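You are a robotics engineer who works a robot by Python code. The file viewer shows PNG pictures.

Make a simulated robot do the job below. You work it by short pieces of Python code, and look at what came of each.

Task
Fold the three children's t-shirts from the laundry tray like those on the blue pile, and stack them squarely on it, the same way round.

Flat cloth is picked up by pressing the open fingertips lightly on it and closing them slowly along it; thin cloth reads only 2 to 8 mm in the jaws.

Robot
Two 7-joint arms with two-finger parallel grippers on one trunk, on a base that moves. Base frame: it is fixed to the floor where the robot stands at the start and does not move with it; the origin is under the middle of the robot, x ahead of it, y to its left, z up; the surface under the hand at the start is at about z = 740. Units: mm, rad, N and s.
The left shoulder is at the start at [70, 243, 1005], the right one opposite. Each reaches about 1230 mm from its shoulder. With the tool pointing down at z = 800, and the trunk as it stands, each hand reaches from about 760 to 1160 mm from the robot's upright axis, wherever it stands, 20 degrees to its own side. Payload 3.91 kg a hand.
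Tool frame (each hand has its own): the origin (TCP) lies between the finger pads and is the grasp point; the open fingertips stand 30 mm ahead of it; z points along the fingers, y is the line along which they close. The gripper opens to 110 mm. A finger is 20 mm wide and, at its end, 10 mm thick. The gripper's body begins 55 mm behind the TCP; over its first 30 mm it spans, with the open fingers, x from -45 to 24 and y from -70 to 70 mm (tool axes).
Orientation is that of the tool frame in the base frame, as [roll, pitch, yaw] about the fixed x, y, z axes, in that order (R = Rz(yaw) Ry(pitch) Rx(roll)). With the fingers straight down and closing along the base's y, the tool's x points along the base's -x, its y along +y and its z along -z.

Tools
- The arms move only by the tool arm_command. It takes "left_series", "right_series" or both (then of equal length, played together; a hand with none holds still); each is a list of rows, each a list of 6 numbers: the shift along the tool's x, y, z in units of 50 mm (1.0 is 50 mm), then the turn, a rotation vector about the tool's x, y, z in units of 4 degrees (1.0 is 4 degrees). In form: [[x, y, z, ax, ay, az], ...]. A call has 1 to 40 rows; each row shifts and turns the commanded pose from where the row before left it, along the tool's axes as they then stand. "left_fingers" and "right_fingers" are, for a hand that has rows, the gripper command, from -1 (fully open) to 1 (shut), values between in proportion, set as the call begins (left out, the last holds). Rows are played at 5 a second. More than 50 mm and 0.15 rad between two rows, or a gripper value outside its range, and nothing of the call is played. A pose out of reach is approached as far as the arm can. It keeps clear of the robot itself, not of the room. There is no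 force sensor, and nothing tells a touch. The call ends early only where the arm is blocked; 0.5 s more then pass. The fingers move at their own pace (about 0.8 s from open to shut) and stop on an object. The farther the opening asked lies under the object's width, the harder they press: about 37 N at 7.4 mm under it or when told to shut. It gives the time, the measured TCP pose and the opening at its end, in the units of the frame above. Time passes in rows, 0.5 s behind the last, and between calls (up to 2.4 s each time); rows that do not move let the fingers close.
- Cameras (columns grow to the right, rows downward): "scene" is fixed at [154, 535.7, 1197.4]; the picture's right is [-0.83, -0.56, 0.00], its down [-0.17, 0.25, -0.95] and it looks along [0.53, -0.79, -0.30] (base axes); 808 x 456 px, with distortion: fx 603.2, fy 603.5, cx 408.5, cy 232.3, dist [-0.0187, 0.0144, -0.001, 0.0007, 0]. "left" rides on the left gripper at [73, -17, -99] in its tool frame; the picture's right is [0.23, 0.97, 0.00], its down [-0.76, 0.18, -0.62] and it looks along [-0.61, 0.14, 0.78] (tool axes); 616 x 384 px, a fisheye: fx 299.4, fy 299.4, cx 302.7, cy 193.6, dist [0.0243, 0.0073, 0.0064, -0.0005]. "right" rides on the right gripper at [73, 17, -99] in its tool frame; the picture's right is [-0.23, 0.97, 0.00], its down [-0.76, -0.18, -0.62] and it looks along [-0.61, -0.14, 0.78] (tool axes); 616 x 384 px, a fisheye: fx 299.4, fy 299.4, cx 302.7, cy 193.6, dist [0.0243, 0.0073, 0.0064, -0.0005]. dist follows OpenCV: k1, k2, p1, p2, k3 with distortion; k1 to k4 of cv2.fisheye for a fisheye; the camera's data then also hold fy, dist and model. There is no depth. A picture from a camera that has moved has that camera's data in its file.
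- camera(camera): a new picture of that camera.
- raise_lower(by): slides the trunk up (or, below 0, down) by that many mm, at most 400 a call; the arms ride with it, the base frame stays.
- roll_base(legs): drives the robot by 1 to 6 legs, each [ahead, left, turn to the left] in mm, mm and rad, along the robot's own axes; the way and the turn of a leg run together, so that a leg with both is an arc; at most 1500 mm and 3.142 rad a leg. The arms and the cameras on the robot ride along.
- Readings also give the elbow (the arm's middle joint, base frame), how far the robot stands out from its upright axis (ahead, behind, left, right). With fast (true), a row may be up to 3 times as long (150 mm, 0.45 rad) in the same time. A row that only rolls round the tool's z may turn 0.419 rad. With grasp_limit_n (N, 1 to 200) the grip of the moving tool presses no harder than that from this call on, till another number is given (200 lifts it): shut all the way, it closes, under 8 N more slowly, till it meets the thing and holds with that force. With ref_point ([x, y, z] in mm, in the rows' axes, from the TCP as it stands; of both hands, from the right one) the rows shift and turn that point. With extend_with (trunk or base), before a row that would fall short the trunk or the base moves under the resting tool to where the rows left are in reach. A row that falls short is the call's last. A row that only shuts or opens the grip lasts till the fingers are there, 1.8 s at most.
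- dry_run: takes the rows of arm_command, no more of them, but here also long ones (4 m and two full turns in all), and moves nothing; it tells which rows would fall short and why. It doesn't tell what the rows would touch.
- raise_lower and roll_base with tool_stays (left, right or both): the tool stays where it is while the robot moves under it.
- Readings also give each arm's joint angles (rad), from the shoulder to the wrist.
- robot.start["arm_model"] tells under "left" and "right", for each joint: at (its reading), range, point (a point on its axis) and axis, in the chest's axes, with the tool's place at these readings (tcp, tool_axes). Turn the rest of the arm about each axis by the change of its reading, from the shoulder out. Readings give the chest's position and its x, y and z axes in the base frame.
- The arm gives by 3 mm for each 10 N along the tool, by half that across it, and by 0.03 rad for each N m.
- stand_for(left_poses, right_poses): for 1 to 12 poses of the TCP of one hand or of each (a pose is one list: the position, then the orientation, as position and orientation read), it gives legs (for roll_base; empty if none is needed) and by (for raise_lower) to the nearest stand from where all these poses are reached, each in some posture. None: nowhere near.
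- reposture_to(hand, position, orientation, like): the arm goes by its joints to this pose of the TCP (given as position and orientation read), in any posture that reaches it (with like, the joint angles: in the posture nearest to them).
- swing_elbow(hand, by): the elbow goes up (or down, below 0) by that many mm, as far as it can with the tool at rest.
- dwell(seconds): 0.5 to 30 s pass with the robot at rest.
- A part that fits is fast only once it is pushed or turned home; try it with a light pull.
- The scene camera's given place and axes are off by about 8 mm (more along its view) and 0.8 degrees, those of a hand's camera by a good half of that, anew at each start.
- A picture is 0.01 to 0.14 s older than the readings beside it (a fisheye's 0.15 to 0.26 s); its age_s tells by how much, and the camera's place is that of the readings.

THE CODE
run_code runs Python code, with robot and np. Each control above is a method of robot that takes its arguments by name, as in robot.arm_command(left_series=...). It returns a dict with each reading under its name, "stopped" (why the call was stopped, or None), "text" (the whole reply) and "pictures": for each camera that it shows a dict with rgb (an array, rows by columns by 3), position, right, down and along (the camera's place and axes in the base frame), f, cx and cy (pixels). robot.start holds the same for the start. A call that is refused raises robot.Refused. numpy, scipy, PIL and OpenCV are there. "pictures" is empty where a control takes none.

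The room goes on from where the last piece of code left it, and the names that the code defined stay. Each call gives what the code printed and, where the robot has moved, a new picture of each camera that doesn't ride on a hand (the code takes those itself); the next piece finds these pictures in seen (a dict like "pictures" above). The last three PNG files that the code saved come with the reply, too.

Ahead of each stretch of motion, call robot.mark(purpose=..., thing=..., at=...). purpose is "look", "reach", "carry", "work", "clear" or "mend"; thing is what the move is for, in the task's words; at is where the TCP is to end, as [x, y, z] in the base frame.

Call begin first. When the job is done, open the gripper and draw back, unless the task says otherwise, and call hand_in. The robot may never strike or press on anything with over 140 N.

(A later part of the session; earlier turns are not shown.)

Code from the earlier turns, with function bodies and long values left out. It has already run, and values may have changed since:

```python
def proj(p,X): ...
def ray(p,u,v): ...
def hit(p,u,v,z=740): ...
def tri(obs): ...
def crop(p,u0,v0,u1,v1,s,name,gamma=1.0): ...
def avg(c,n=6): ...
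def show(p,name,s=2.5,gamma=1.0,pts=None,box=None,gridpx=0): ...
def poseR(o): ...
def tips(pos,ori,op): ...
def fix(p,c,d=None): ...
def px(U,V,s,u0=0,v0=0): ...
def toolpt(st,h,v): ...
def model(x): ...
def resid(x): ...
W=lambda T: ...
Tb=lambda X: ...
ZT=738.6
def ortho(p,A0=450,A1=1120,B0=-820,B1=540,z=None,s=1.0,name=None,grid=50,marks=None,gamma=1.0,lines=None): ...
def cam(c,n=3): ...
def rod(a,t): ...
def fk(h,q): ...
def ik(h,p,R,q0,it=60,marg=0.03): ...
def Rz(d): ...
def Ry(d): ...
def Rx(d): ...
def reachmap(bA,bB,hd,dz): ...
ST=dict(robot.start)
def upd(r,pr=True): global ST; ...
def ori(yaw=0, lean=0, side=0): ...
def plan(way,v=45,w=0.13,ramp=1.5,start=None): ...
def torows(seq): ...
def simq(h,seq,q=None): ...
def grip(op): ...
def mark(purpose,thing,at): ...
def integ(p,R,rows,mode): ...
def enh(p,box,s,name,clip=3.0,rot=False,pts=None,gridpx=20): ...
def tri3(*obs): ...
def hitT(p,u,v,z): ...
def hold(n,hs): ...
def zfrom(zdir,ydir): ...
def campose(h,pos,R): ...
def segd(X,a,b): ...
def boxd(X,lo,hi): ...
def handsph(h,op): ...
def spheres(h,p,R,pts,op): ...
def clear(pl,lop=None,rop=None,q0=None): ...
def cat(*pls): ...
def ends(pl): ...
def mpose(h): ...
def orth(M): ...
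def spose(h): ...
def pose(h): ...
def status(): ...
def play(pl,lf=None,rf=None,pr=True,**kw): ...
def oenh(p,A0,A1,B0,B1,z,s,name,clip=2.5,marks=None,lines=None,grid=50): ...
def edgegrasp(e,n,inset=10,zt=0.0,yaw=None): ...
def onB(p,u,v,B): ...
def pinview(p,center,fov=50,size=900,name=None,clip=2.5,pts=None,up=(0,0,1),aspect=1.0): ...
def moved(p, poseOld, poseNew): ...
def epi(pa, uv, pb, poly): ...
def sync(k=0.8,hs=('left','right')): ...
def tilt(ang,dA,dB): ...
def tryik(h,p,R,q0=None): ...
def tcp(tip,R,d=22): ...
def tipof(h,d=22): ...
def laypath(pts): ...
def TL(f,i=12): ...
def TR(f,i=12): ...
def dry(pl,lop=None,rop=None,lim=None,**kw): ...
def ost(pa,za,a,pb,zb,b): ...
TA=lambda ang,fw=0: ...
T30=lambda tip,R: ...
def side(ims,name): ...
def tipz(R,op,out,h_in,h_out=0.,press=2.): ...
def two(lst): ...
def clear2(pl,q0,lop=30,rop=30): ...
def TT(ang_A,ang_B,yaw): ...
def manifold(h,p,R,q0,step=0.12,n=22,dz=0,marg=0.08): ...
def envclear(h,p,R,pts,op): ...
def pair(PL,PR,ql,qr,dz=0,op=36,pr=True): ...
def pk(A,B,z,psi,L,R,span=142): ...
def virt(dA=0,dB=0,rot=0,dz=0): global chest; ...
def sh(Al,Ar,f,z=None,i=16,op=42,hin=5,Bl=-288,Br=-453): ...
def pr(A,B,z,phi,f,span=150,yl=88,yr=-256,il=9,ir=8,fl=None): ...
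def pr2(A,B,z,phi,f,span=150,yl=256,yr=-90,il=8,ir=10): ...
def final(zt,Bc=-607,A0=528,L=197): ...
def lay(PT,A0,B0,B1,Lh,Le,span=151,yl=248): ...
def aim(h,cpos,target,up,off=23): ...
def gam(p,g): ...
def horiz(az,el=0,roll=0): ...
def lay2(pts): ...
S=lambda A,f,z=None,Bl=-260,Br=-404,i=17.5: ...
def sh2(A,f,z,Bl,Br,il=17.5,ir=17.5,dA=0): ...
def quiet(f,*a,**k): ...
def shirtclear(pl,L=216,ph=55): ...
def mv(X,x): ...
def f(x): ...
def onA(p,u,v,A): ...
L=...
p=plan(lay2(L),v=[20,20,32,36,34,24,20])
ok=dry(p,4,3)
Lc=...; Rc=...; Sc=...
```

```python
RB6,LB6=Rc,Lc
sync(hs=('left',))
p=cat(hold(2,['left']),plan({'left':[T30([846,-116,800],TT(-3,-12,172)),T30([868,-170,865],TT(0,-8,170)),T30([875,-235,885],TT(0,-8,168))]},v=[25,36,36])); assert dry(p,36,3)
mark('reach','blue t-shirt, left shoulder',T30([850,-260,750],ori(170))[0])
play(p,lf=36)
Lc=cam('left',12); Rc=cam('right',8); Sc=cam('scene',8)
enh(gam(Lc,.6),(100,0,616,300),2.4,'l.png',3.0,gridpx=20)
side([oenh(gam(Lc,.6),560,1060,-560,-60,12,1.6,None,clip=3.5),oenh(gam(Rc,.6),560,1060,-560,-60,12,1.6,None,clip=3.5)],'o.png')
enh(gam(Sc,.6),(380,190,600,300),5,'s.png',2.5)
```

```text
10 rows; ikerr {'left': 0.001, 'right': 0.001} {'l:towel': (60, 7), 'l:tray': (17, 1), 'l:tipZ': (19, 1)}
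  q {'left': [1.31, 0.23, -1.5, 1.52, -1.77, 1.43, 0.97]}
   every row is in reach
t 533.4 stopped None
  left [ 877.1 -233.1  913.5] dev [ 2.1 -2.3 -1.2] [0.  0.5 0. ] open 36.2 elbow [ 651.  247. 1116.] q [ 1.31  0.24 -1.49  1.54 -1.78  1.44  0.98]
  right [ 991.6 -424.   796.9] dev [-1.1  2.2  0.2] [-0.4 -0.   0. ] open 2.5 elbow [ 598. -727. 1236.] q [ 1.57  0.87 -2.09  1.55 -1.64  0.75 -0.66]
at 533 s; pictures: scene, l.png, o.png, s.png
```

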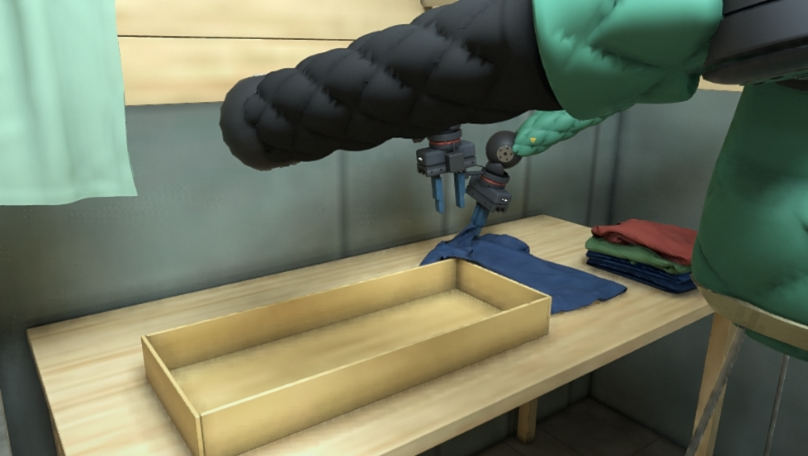

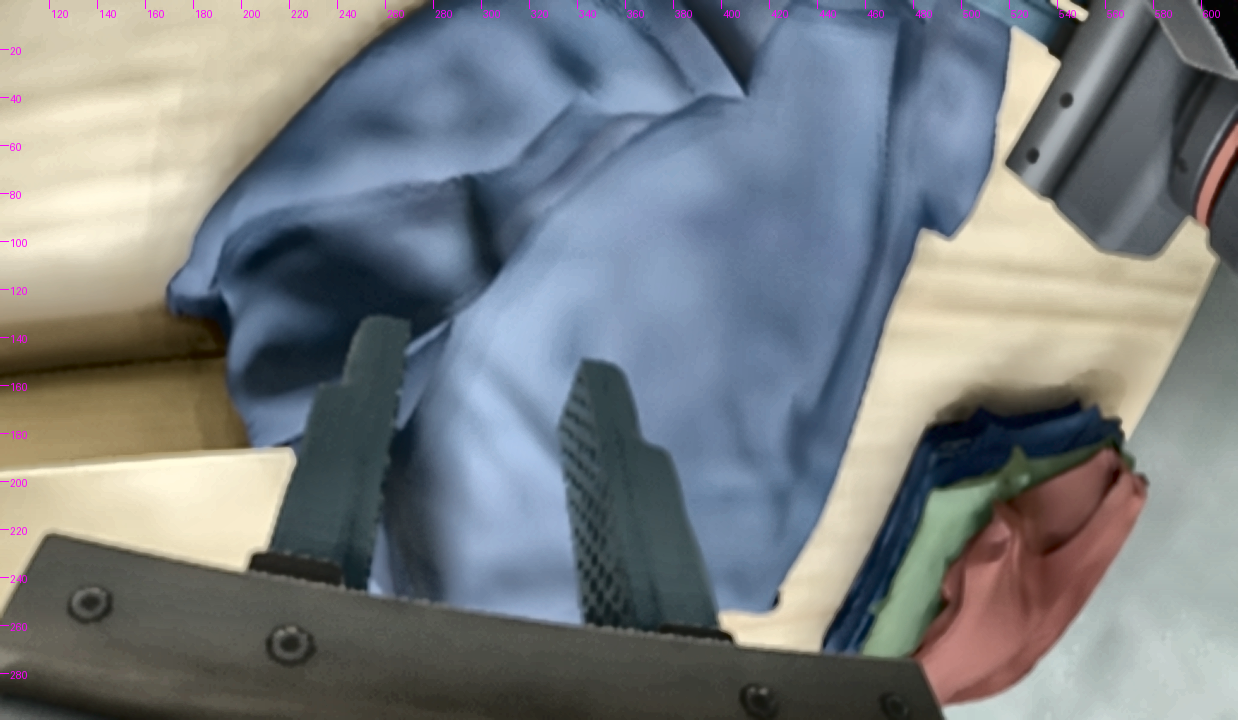

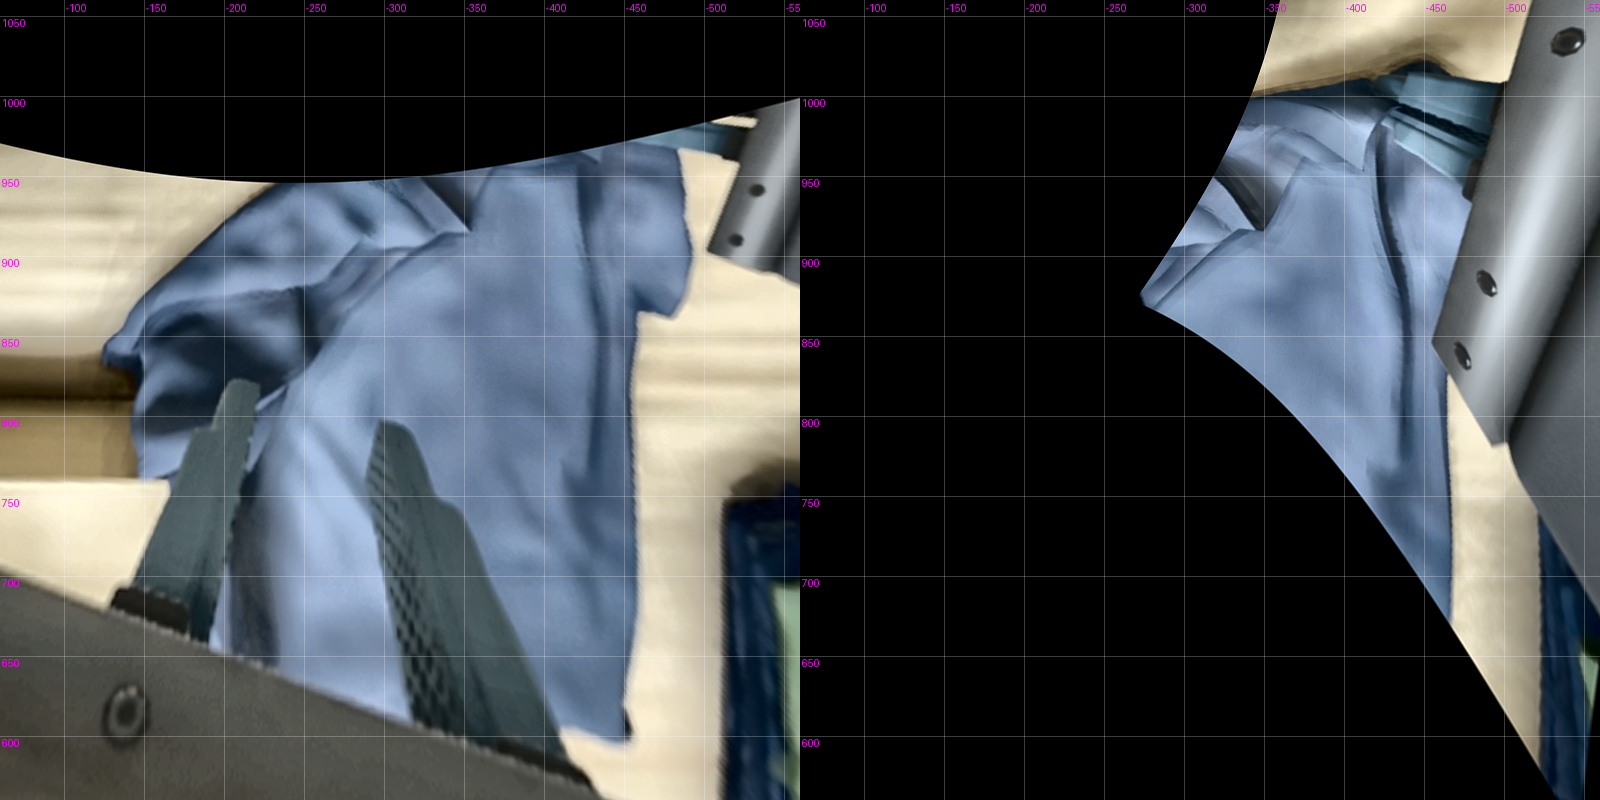

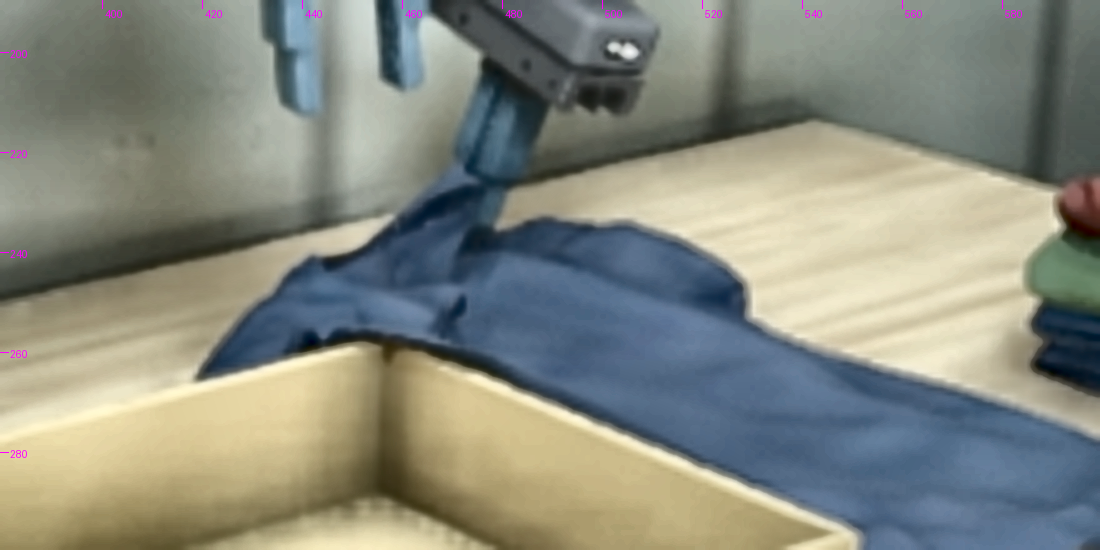

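```python
enh(gam(Lc,.5),(240,0,440,180),5.5,'l.png',4.0,gridpx=10)
enh(gam(Rc,.5),(0,0,180,130),6,'r.png',4.0,gridpx=10)
enh(gam(LB6,.5),(380,30,616,260),4.5,'l6.png',4.0,gridpx=10)
print(Tb(Lc['position']).round(0),Tb(LB6['position']).round(0),Tb(Rc['position']).round(0))
print('collar',tri3((Lc,411,40),(Rc,105,92)),tri3((Lc,411,40),(LB6,589,68)))
```

```text
[ 957. -218. 1014.] [924. -90. 883.] [ 990. -373.  909.]
collar (array([ 914.9, -353.7,  753.5]), array([0.8, 0.8])) (array([ 914. , -351.4,  757.5]), array([2.2, 2.2]))
at 533 s; pictures: l.png, r.png, l6.png
```

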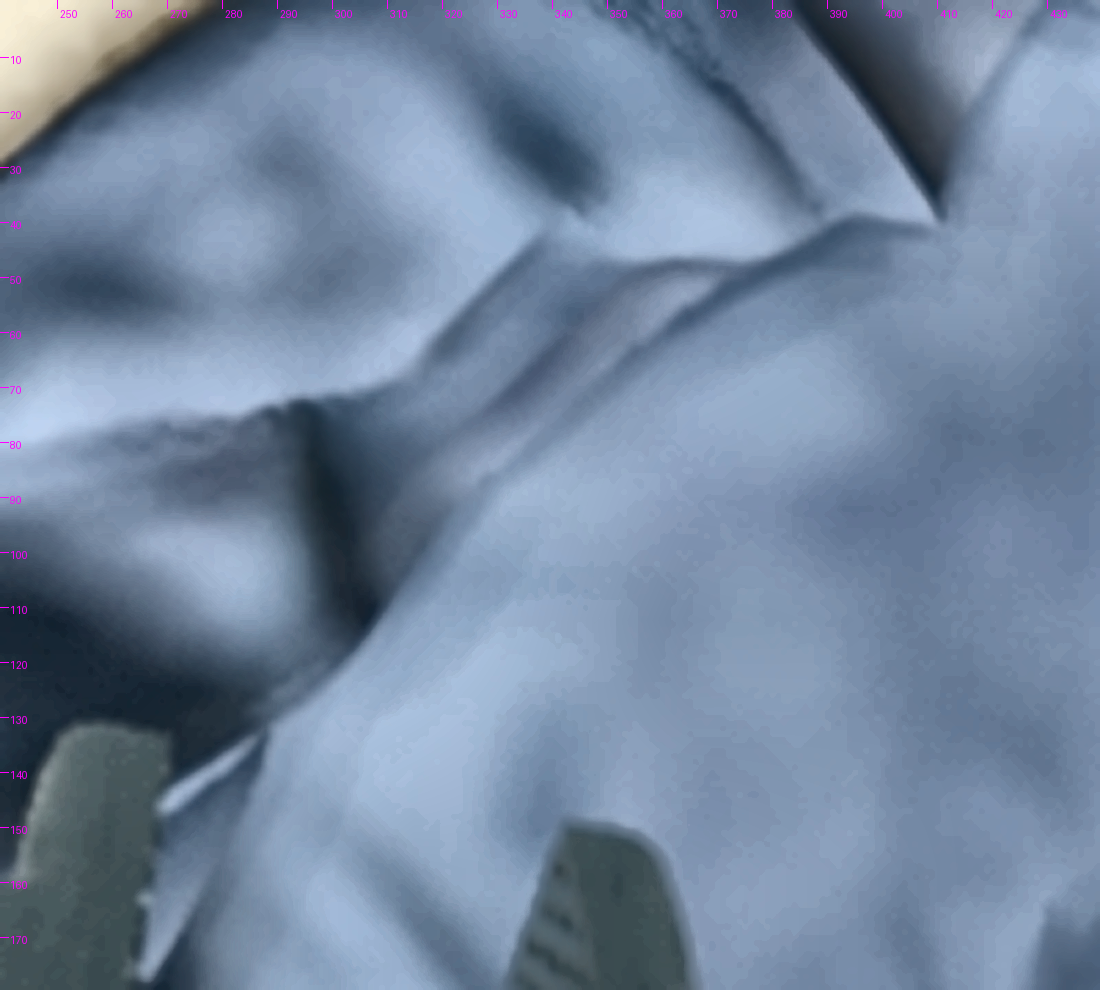

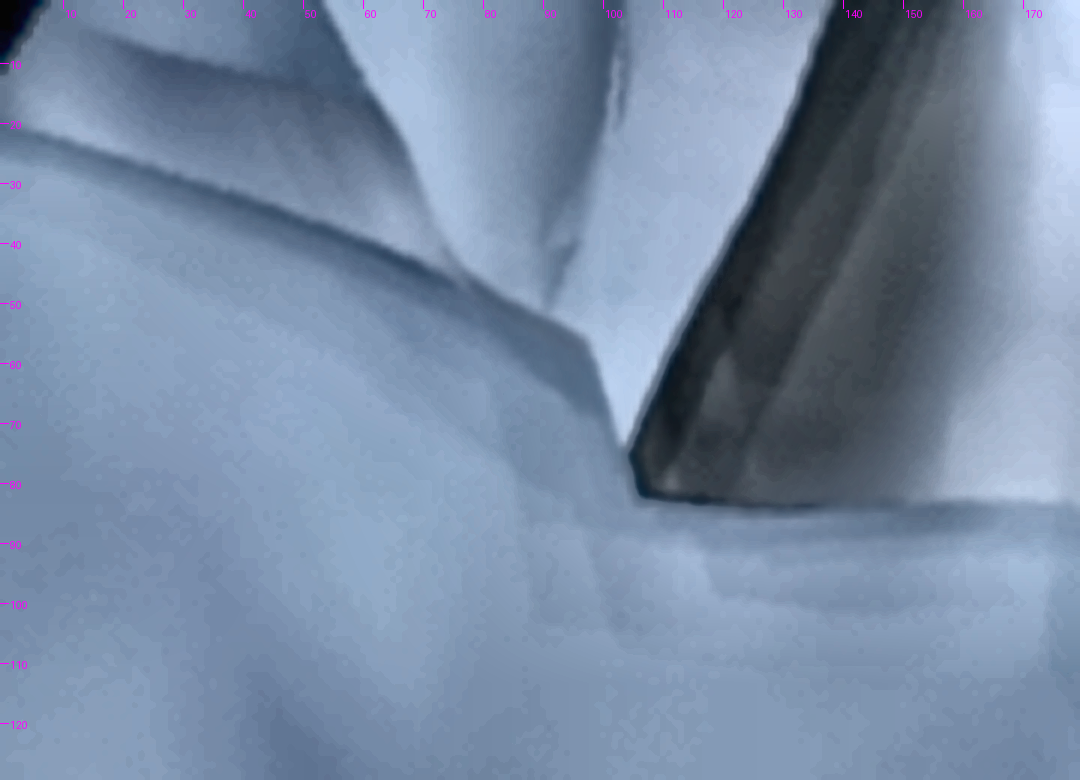

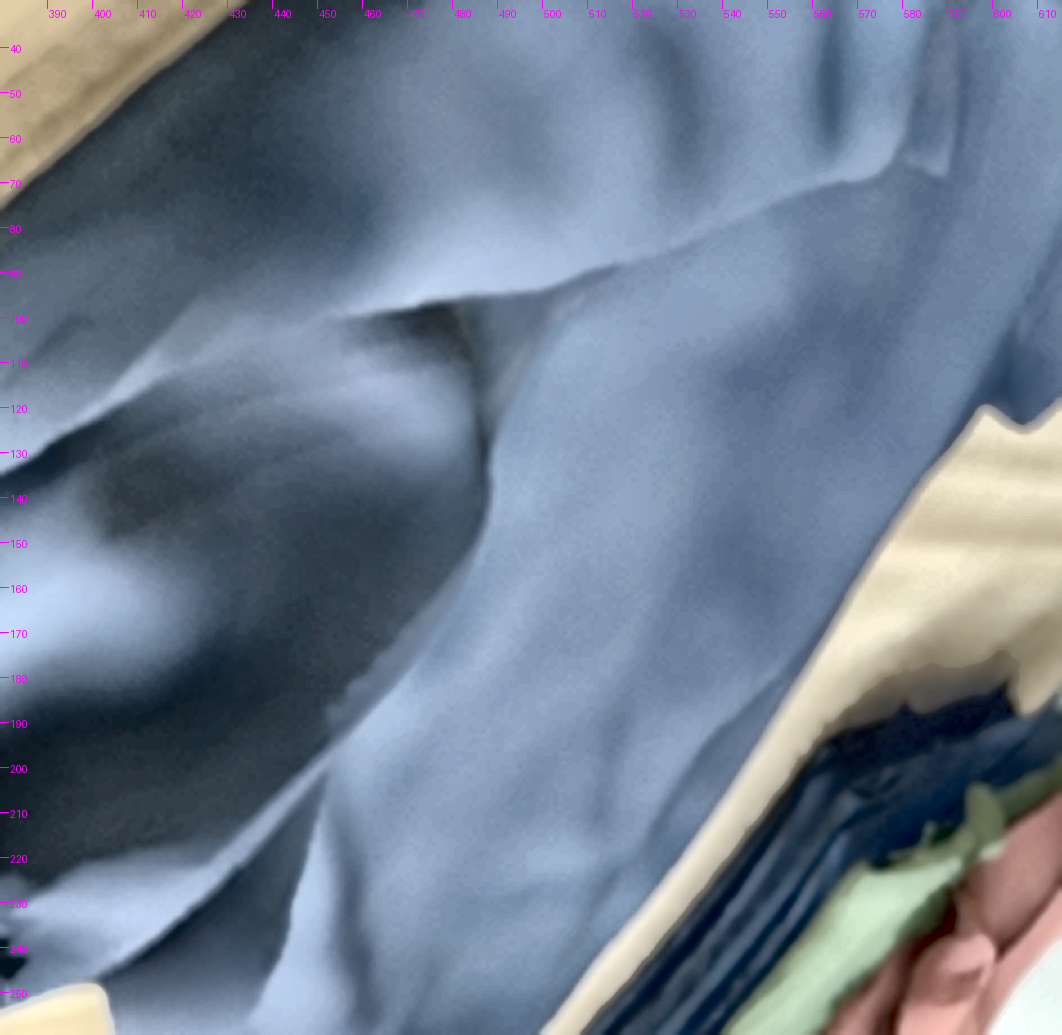

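```python
sync()
w={'right':[T30([998,-430,800],TT(13,10,-98)),T30([978,-470,835],TT(4,10,-118))],
   'left':[T30([868,-250,850],TT(0,-8,152)),T30([862,-262,815],TT(0,-6,138))]}
p=cat(hold(2,['left','right']),plan(w,v=[24,30])); ok=dry(p,30,30)
if ok:
    mark('reach','blue t-shirt, both shoulder tips',T30([860,-268,745],ori(138))[0])
    play(p,lf=30,rf=30)
    Lc=cam('left',12); Rc=cam('right',12); Sc=cam('scene',8)
    enh(gam(Lc,.55),(140,0,480,240),3.6,'l.png',3.5,gridpx=20)
    enh(gam(Rc,.55),(100,0,460,260),3.4,'r.png',3.5,gridpx=20)
    side([oenh(gam(Lc,.6),780,1060,-560,-160,10,2,None,clip=3.5,grid=20),oenh(gam(Rc,.6),780,1060,-560,-160,10,2,None,clip=3.5,grid=20)],'o.png')
```

```text
9 rows; ikerr {'left': 0.001, 'right': 0.001} {'l:towel': (95, 1), 'r:back': (50, 9), 'r:tipZ': (23, 1)}
  q {'left': [1.27, 0.18, -1.59, 1.47, -1.82, 1.37, 0.48], 'right': [1.64, 0.93, -2.06, 1.52, -1.39, 0.98, -0.48]}
   every row is in reach
t 536.7 stopped None
  left [ 861.9 -259.   845.1] dev [-0.1 -0.2  0.3] [0.1 0.  0.1] open 30.1 elbow [ 649.  220. 1102.] q [ 1.27  0.18 -1.59  1.49 -1.83  1.37  0.49]
  right [ 978.7 -475.8  865. ] dev [ 2.8 -0.6  0.5] [ 0.1 -0.2  0.1] open 30.5 elbow [ 570. -760. 1266.] q [ 1.62  0.95 -2.04  1.54 -1.42  0.98 -0.47]
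at 537 s; pictures: scene, l.png, r.png, o.png
```

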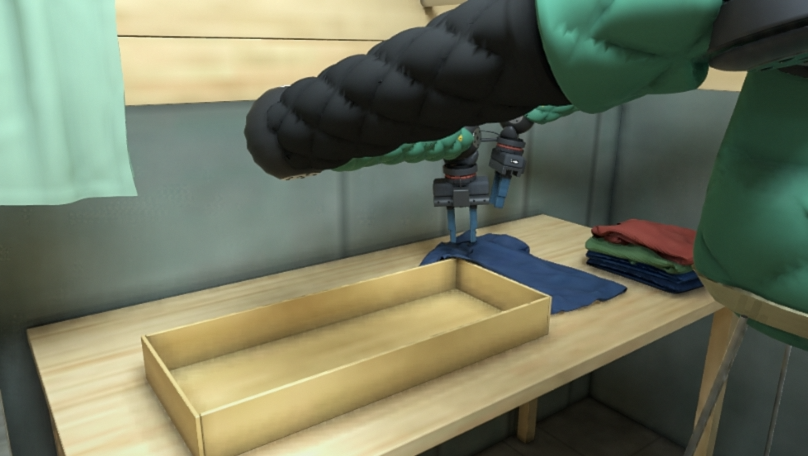

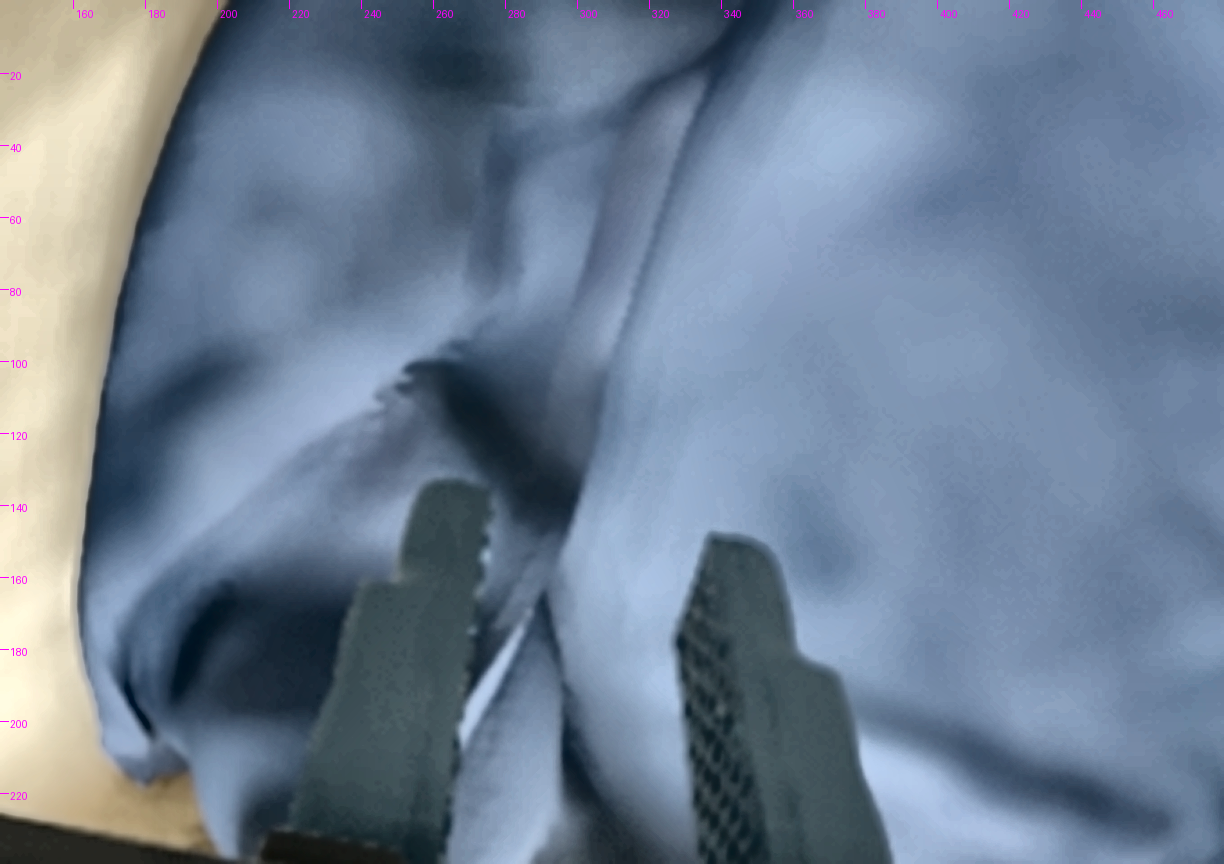

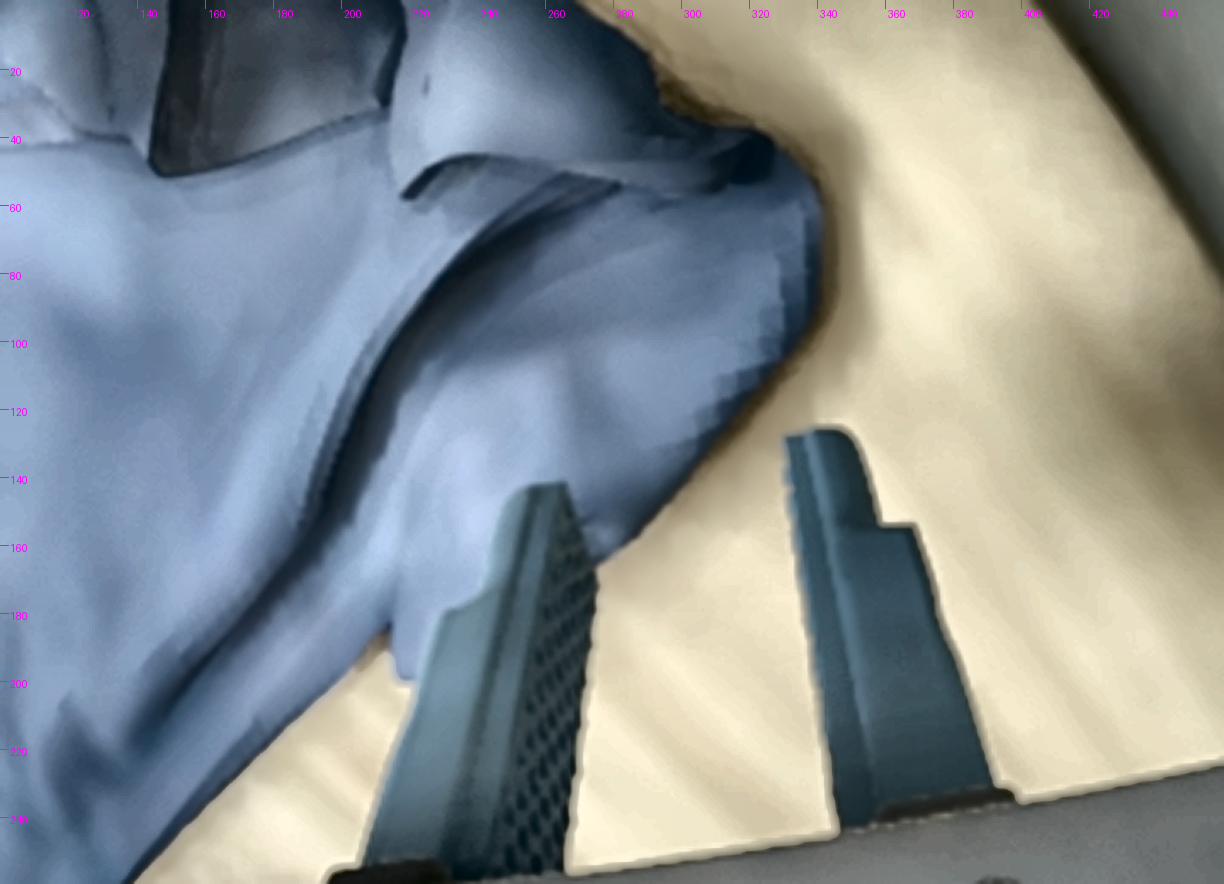

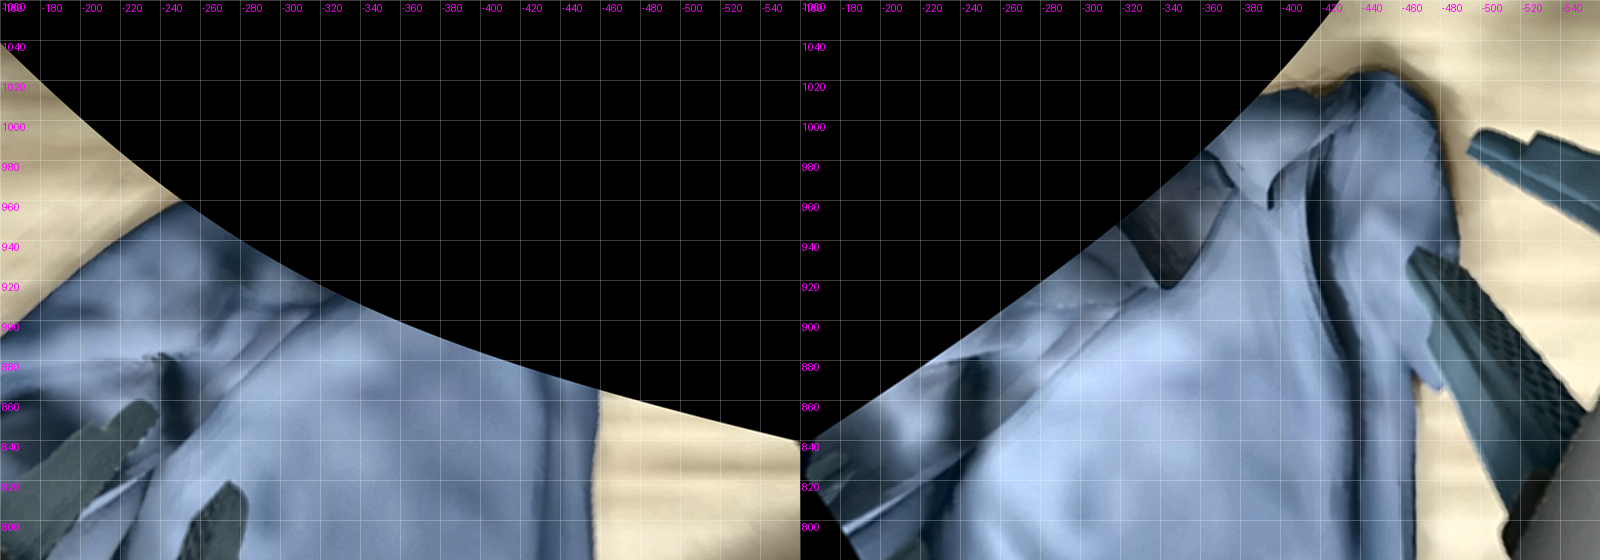

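```python
sync()
RLs=ori(133); gl=np.array([881,-276,ZT+4.5]); RRs=TT(0,8,-100); gr=np.array([1011,-450,ZT+2.5])
w={'left':[T30([880,-275,780],TT(0,-2,134)),T30(gl,RLs)],'right':[T30([1006,-453,785],TT(1,8,-103)),T30(gr,RRs)]}
p=plan(w,v=[28,15]); ok=dry(p,30,36,lim={'arms':8})
if ok:
    play(p,lf=30,rf=36)
    L1=cam('left',6); R1=cam('right',6)
    side([enh(gam(L1,.55),(200,40,400,240),3,None,3),enh(gam(R1,.55),(200,40,400,240),3,None,3)],'l.png')
```

```text
7 rows; ikerr {'left': 0.001, 'right': 0.001} {'l:tipZ': (4, 7), 'r:back': (14, 7), 'r:tipZ': (1, 7)}
  q {'left': [1.23, 0.07, -1.67, 1.28, -1.87, 1.36, 0.34], 'right': [1.47, 0.78, -2.02, 1.29, -1.35, 0.98, -0.87]}
   every row is in reach
t 538.5 stopped None
  left [ 883.5 -277.8  774. ] dev [ 2.5 -1.8  0.9] [ 0.1 -0.1  0.3] open 30.1 elbow [ 654.  161. 1081.] q [ 1.25  0.08 -1.66  1.31 -1.87  1.37  0.36]
  right [1008.3 -452.8  773.3] dev [-2.7  1.3  2.5] [-0.   0.2 -0.2] open 35.8 elbow [ 621. -701. 1211.] q [ 1.49  0.8  -2.02  1.33 -1.37  0.99 -0.84]
at 539 s; pictures: scene, l.png
```

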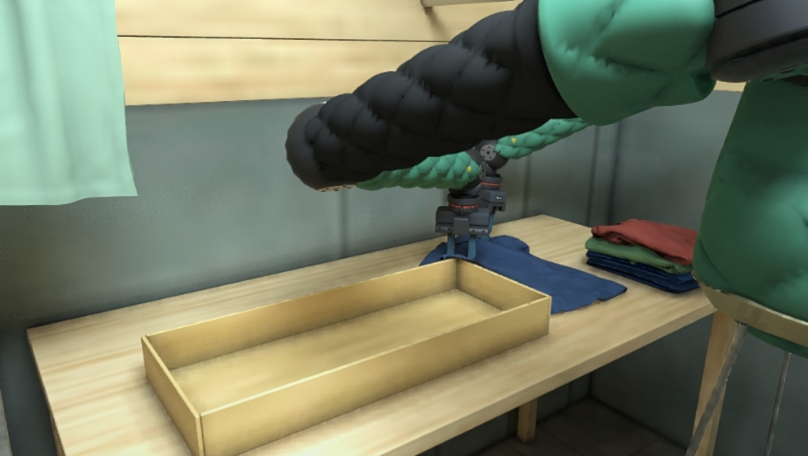

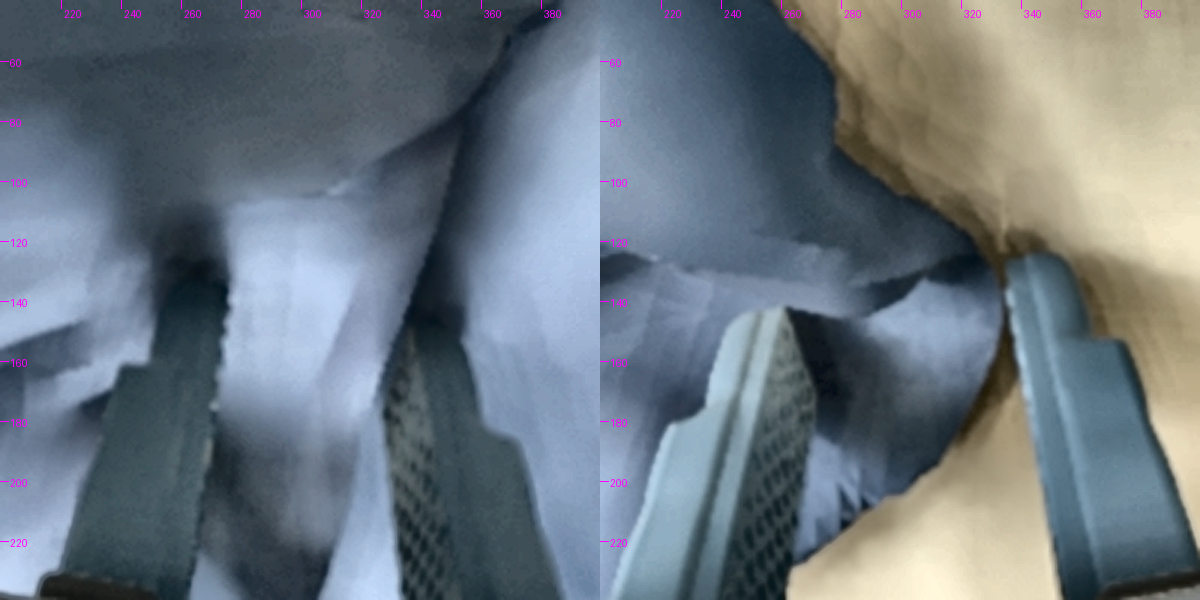

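```python
mark('work','blue t-shirt, pinch both shoulders',T30(gl,RLs)[0])
play(hold(2,['left','right']),lf=0,rf=0)
if min(ST['left_opening'],ST['right_opening'])>1.2:
    p=plan(lay2([([890,-266,785],TT(0,-3,130),[1004,-451,772],TT(1,9,-100))]),v=20); assert dry(p,3,3,lim={'back':8}); play(p)
L2=cam('left',6); R2=cam('right',6); Sc=cam('scene',8)
side([enh(gam(L2,.55),(150,0,470,260),2,None,3),enh(gam(R2,.55),(130,0,450,260),2,None,3)],'l.png')
enh(gam(Sc,.6),(380,190,640,330),4.6,'s.png',2.5)
```

```text
t 544.0 stopped None
  left [ 883.7 -276.1  774. ] dev [ 2.7 -0.1  0.9] [0.1 0.1 0.3] open 3.0 elbow [ 654.  161. 1080.] q [ 1.25  0.08 -1.66  1.31 -1.86  1.37  0.36]
  right [1008.7 -452.8  773.7] dev [-2.3  1.4  2.9] [ 0.2  0.5 -0.2] open 3.7 elbow [ 622. -700. 1211.] q [ 1.49  0.8  -2.02  1.32 -1.36  1.   -0.85]
4 rows; ikerr {'left': 0.001, 'right': 0.0} {'l:tipZ': (11, 1), 'r:back': (16, 1), 'r:tipZ': (6, 1)}
  q {'left': [1.27, 0.12, -1.63, 1.34, -1.82, 1.37, 0.28], 'right': [1.51, 0.83, -2.01, 1.36, -1.37, 0.99, -0.85]}
   every row is in reach
t 545.3 stopped None
  left [ 891.2 -265.3  814.8] dev [ 1.2 -0.9 -0.2] [ 0.2 -0.1  0.2] open 2.9 elbow [ 657.  188. 1099.] q [ 1.28  0.13 -1.63  1.36 -1.83  1.37  0.3 ]
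  right [1002.7 -454.9  799.9] dev [-0.7  0.8 -1.7] [ 0.1  0.5 -0.1] open 3.7 elbow [ 608. -720. 1220.] q [ 1.53  0.84 -2.01  1.39 -1.38  1.   -0.83]
at 546 s; pictures: scene, l.png, s.png
```

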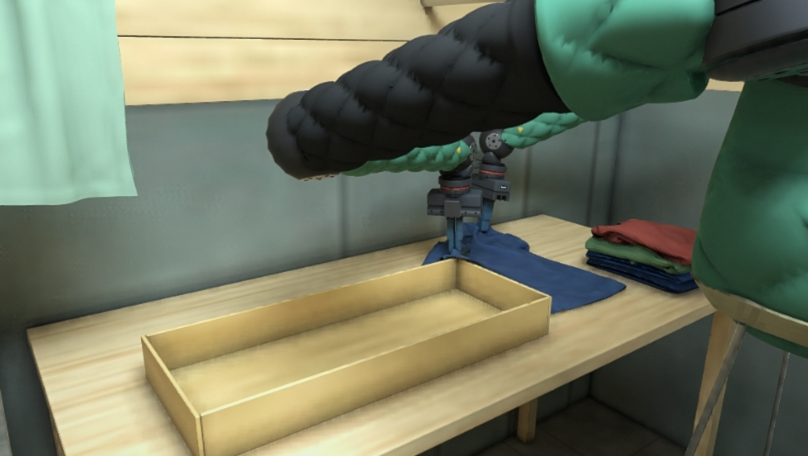

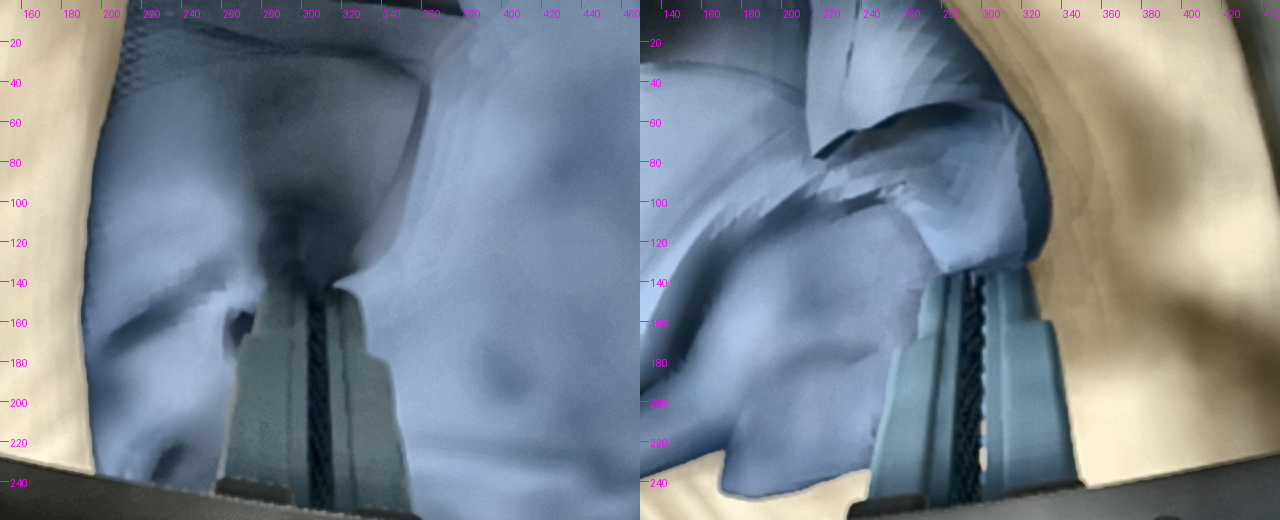

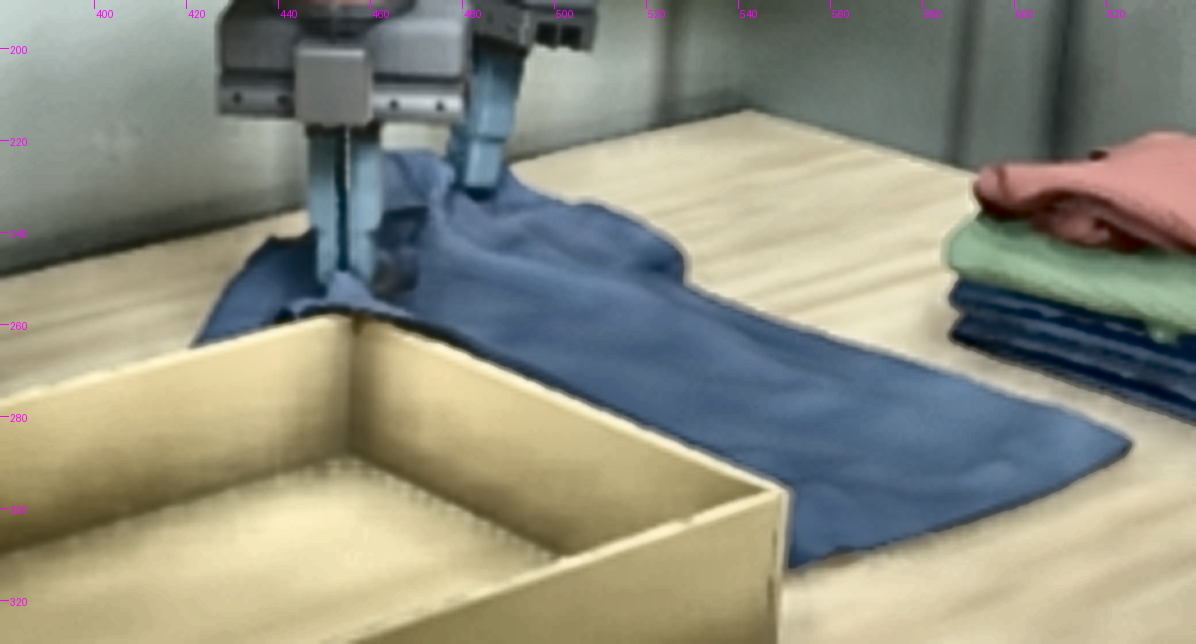

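```python
sync()
L=[([900,-218,858],TT(2,-12,118),[938,-462,858],TT(2,16,-99)),
   ([780,-203,948],TT(4,-22,108),[788,-463,948],TT(2,24,-98)),
   ([640,-194,1070],TT(2,-26,104),[640,-461,1070],TT(-4,28,-97)),
   ([556,-191,1195],TT(-8,-28,102),[556,-459,1195],TT(-16,30,-97))]
p=plan(lay2(L),v=[28,36,38,32]); ok=dry(p,4,4,lim={'back':10})
if ok:
    mark('work','blue t-shirt, hang it by both shoulders',T30(L[-1][2],L[-1][3])[0])
    play(p)
```

```text
20 rows; ikerr {'left': 0.001, 'right': 0.0} {'l:rail': (62, 12), 'l:towel': (56, 8), 'l:tipZ': (54, 1), 'r:back': (31, 1), 'r:tipZ': (42, 1)}
  q {'left': [1.51, 0.52, -1.2, 2.3, -1.31, 1.35, 0.34], 'right': [2.0, 1.59, -1.7, 2.34, -0.82, 1.55, -0.52]}
   every row is in reach
t 550.8 stopped None
  left [ 560. -176. 1217.] dev [-0.   0.9 -4.2] [-0.1 -0.2 -0.2] open 2.9 elbow [ 606.  391. 1237.] q [ 1.51  0.52 -1.2   2.31 -1.31  1.36  0.34]
  right [ 562.2 -471.1 1220.8] dev [-1.7  2.7  0.9] [-0.2  0.2 -0.1] open 3.6 elbow [ 265. -910. 1265.] q [ 1.95  1.59 -1.64  2.35 -0.81  1.55 -0.51]
at 551 s; pictures: scene
```

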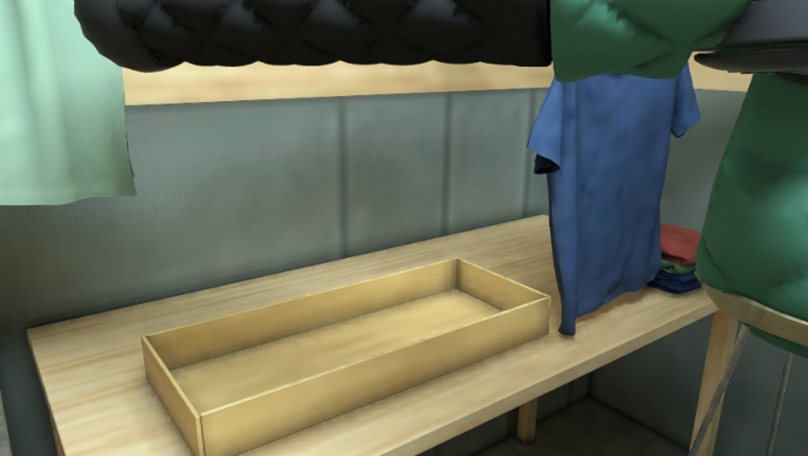

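```python
_=cam('scene',10)
Sc=cam('scene',8); Lc=cam('left',8); Rc=cam('right',8)
enh(gam(Sc,.6),(470,20,740,350),3.4,'s.png',3.0,gridpx=20)
enh(gam(Lc,.55),(0,0,616,300),2,'l.png',2.5,gridpx=40); enh(gam(Rc,.55),(0,0,616,300),2,'r.png',2.5,gridpx=40)
```

```text
at 554 s; pictures: s.png, l.png, r.png
```

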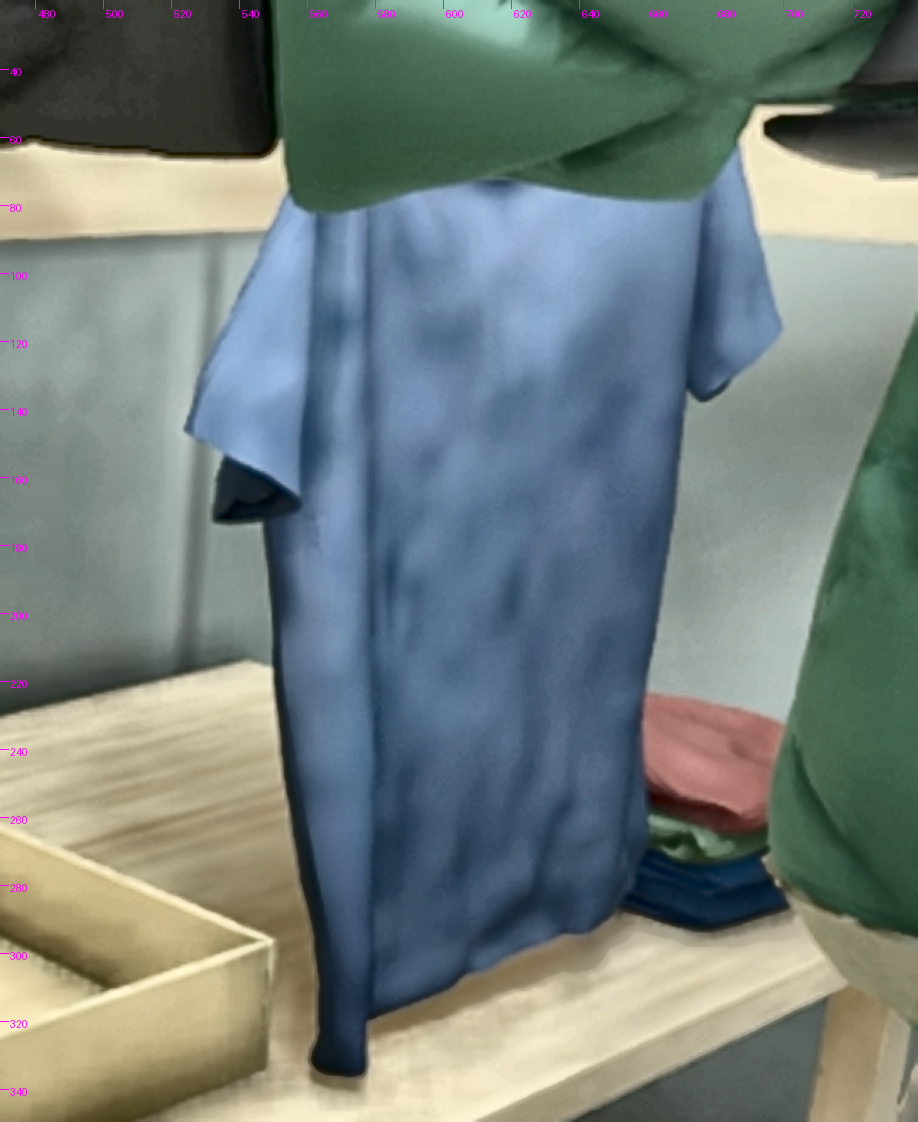

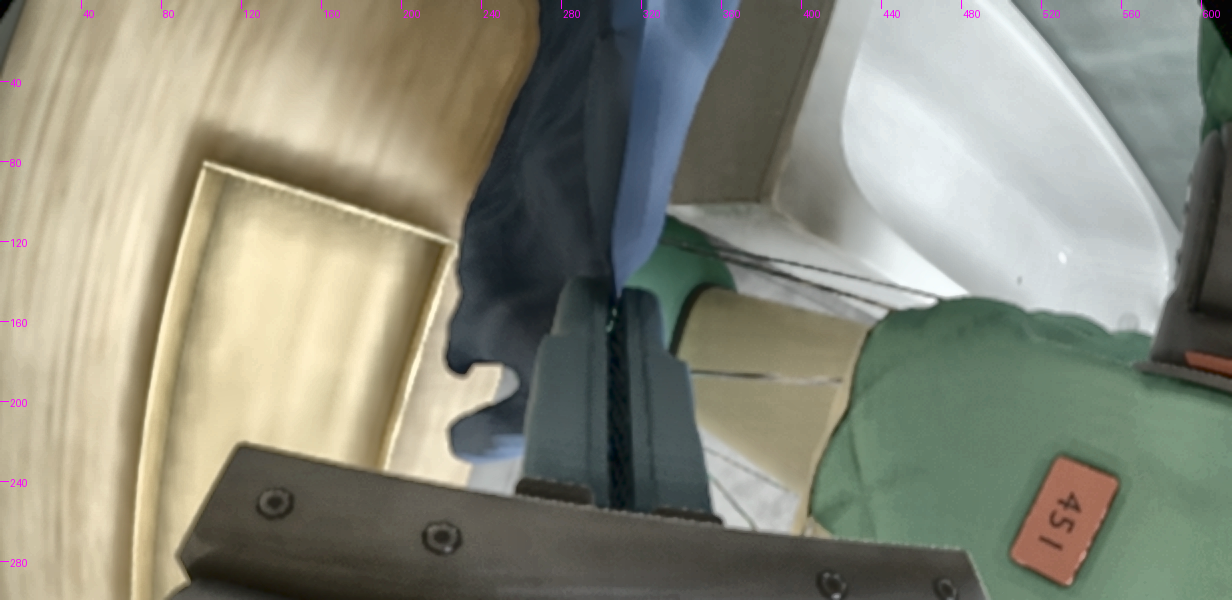

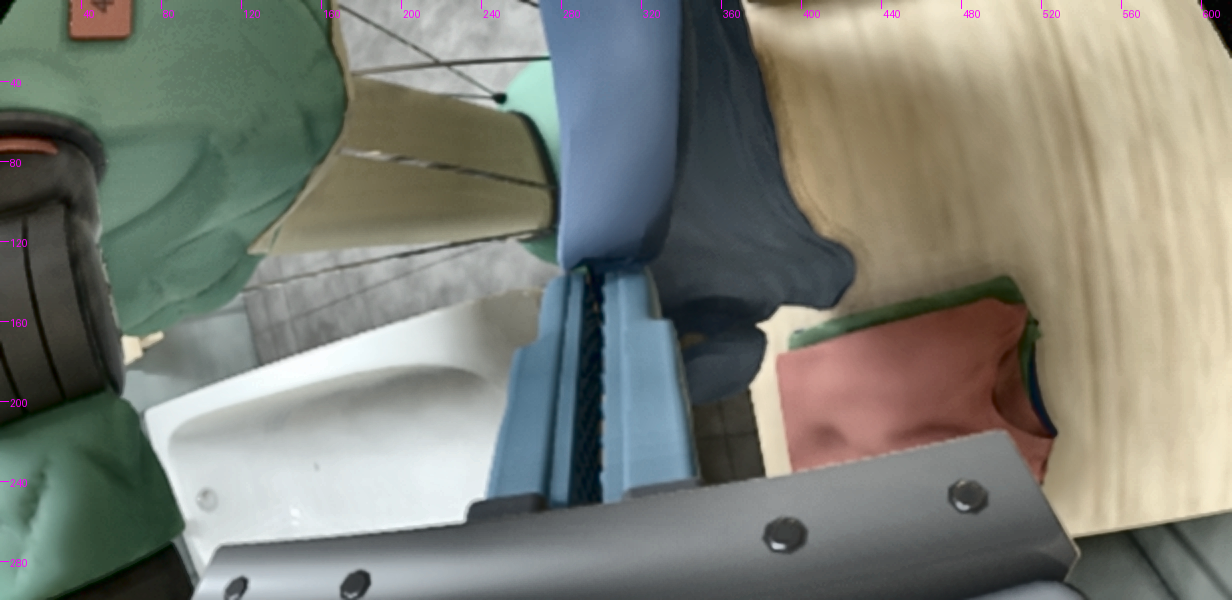

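```python
sync()
L=[([546,-190,1222],TT(-10,-28,102),[546,-464,1228],TT(-18,30,-97))]
p=plan(lay2(L),v=16); assert dry(p,4,4); play(p)
_=cam('scene',8)
Sc=cam('scene',8); Lc=cam('left',8); Rc=cam('right',8)
enh(gam(Sc,.6),(470,20,740,350),3.4,'s.png',3.0,gridpx=20)
side([oenh(gam(Lc,.55),440,700,-560,-100,25,2,None,grid=20),oenh(gam(Rc,.55),440,700,-560,-100,25,2,None,grid=20)],'o.png')
```

```text
4 rows; ikerr {'left': 0.0, 'right': 0.001} {'l:rail': (83, 4), 'l:towel': (67, 4)}
  q {'left': [1.53, 0.51, -1.16, 2.28, -1.23, 1.37, 0.35], 'right': [1.98, 1.58, -1.61, 2.31, -0.74, 1.61, -0.49]}
   every row is in reach
t 555.1 stopped None
  left [ 551.7 -174.9 1249. ] dev [0.7 1.1 0.9] [ 0.1 -0.3 -0.1] open 2.9 elbow [ 606.  393. 1259.] q [ 1.55  0.52 -1.16  2.3  -1.23  1.37  0.36]
  right [ 555.5 -480.4 1252.4] dev [ 0.6 -1.6 -0.2] [-0.1 -0.2 -0. ] open 3.6 elbow [ 266. -911. 1264.] q [ 2.2   1.59 -1.81  2.33 -0.74  1.62 -0.48]
at 557 s; pictures: scene, s.png, o.png
```

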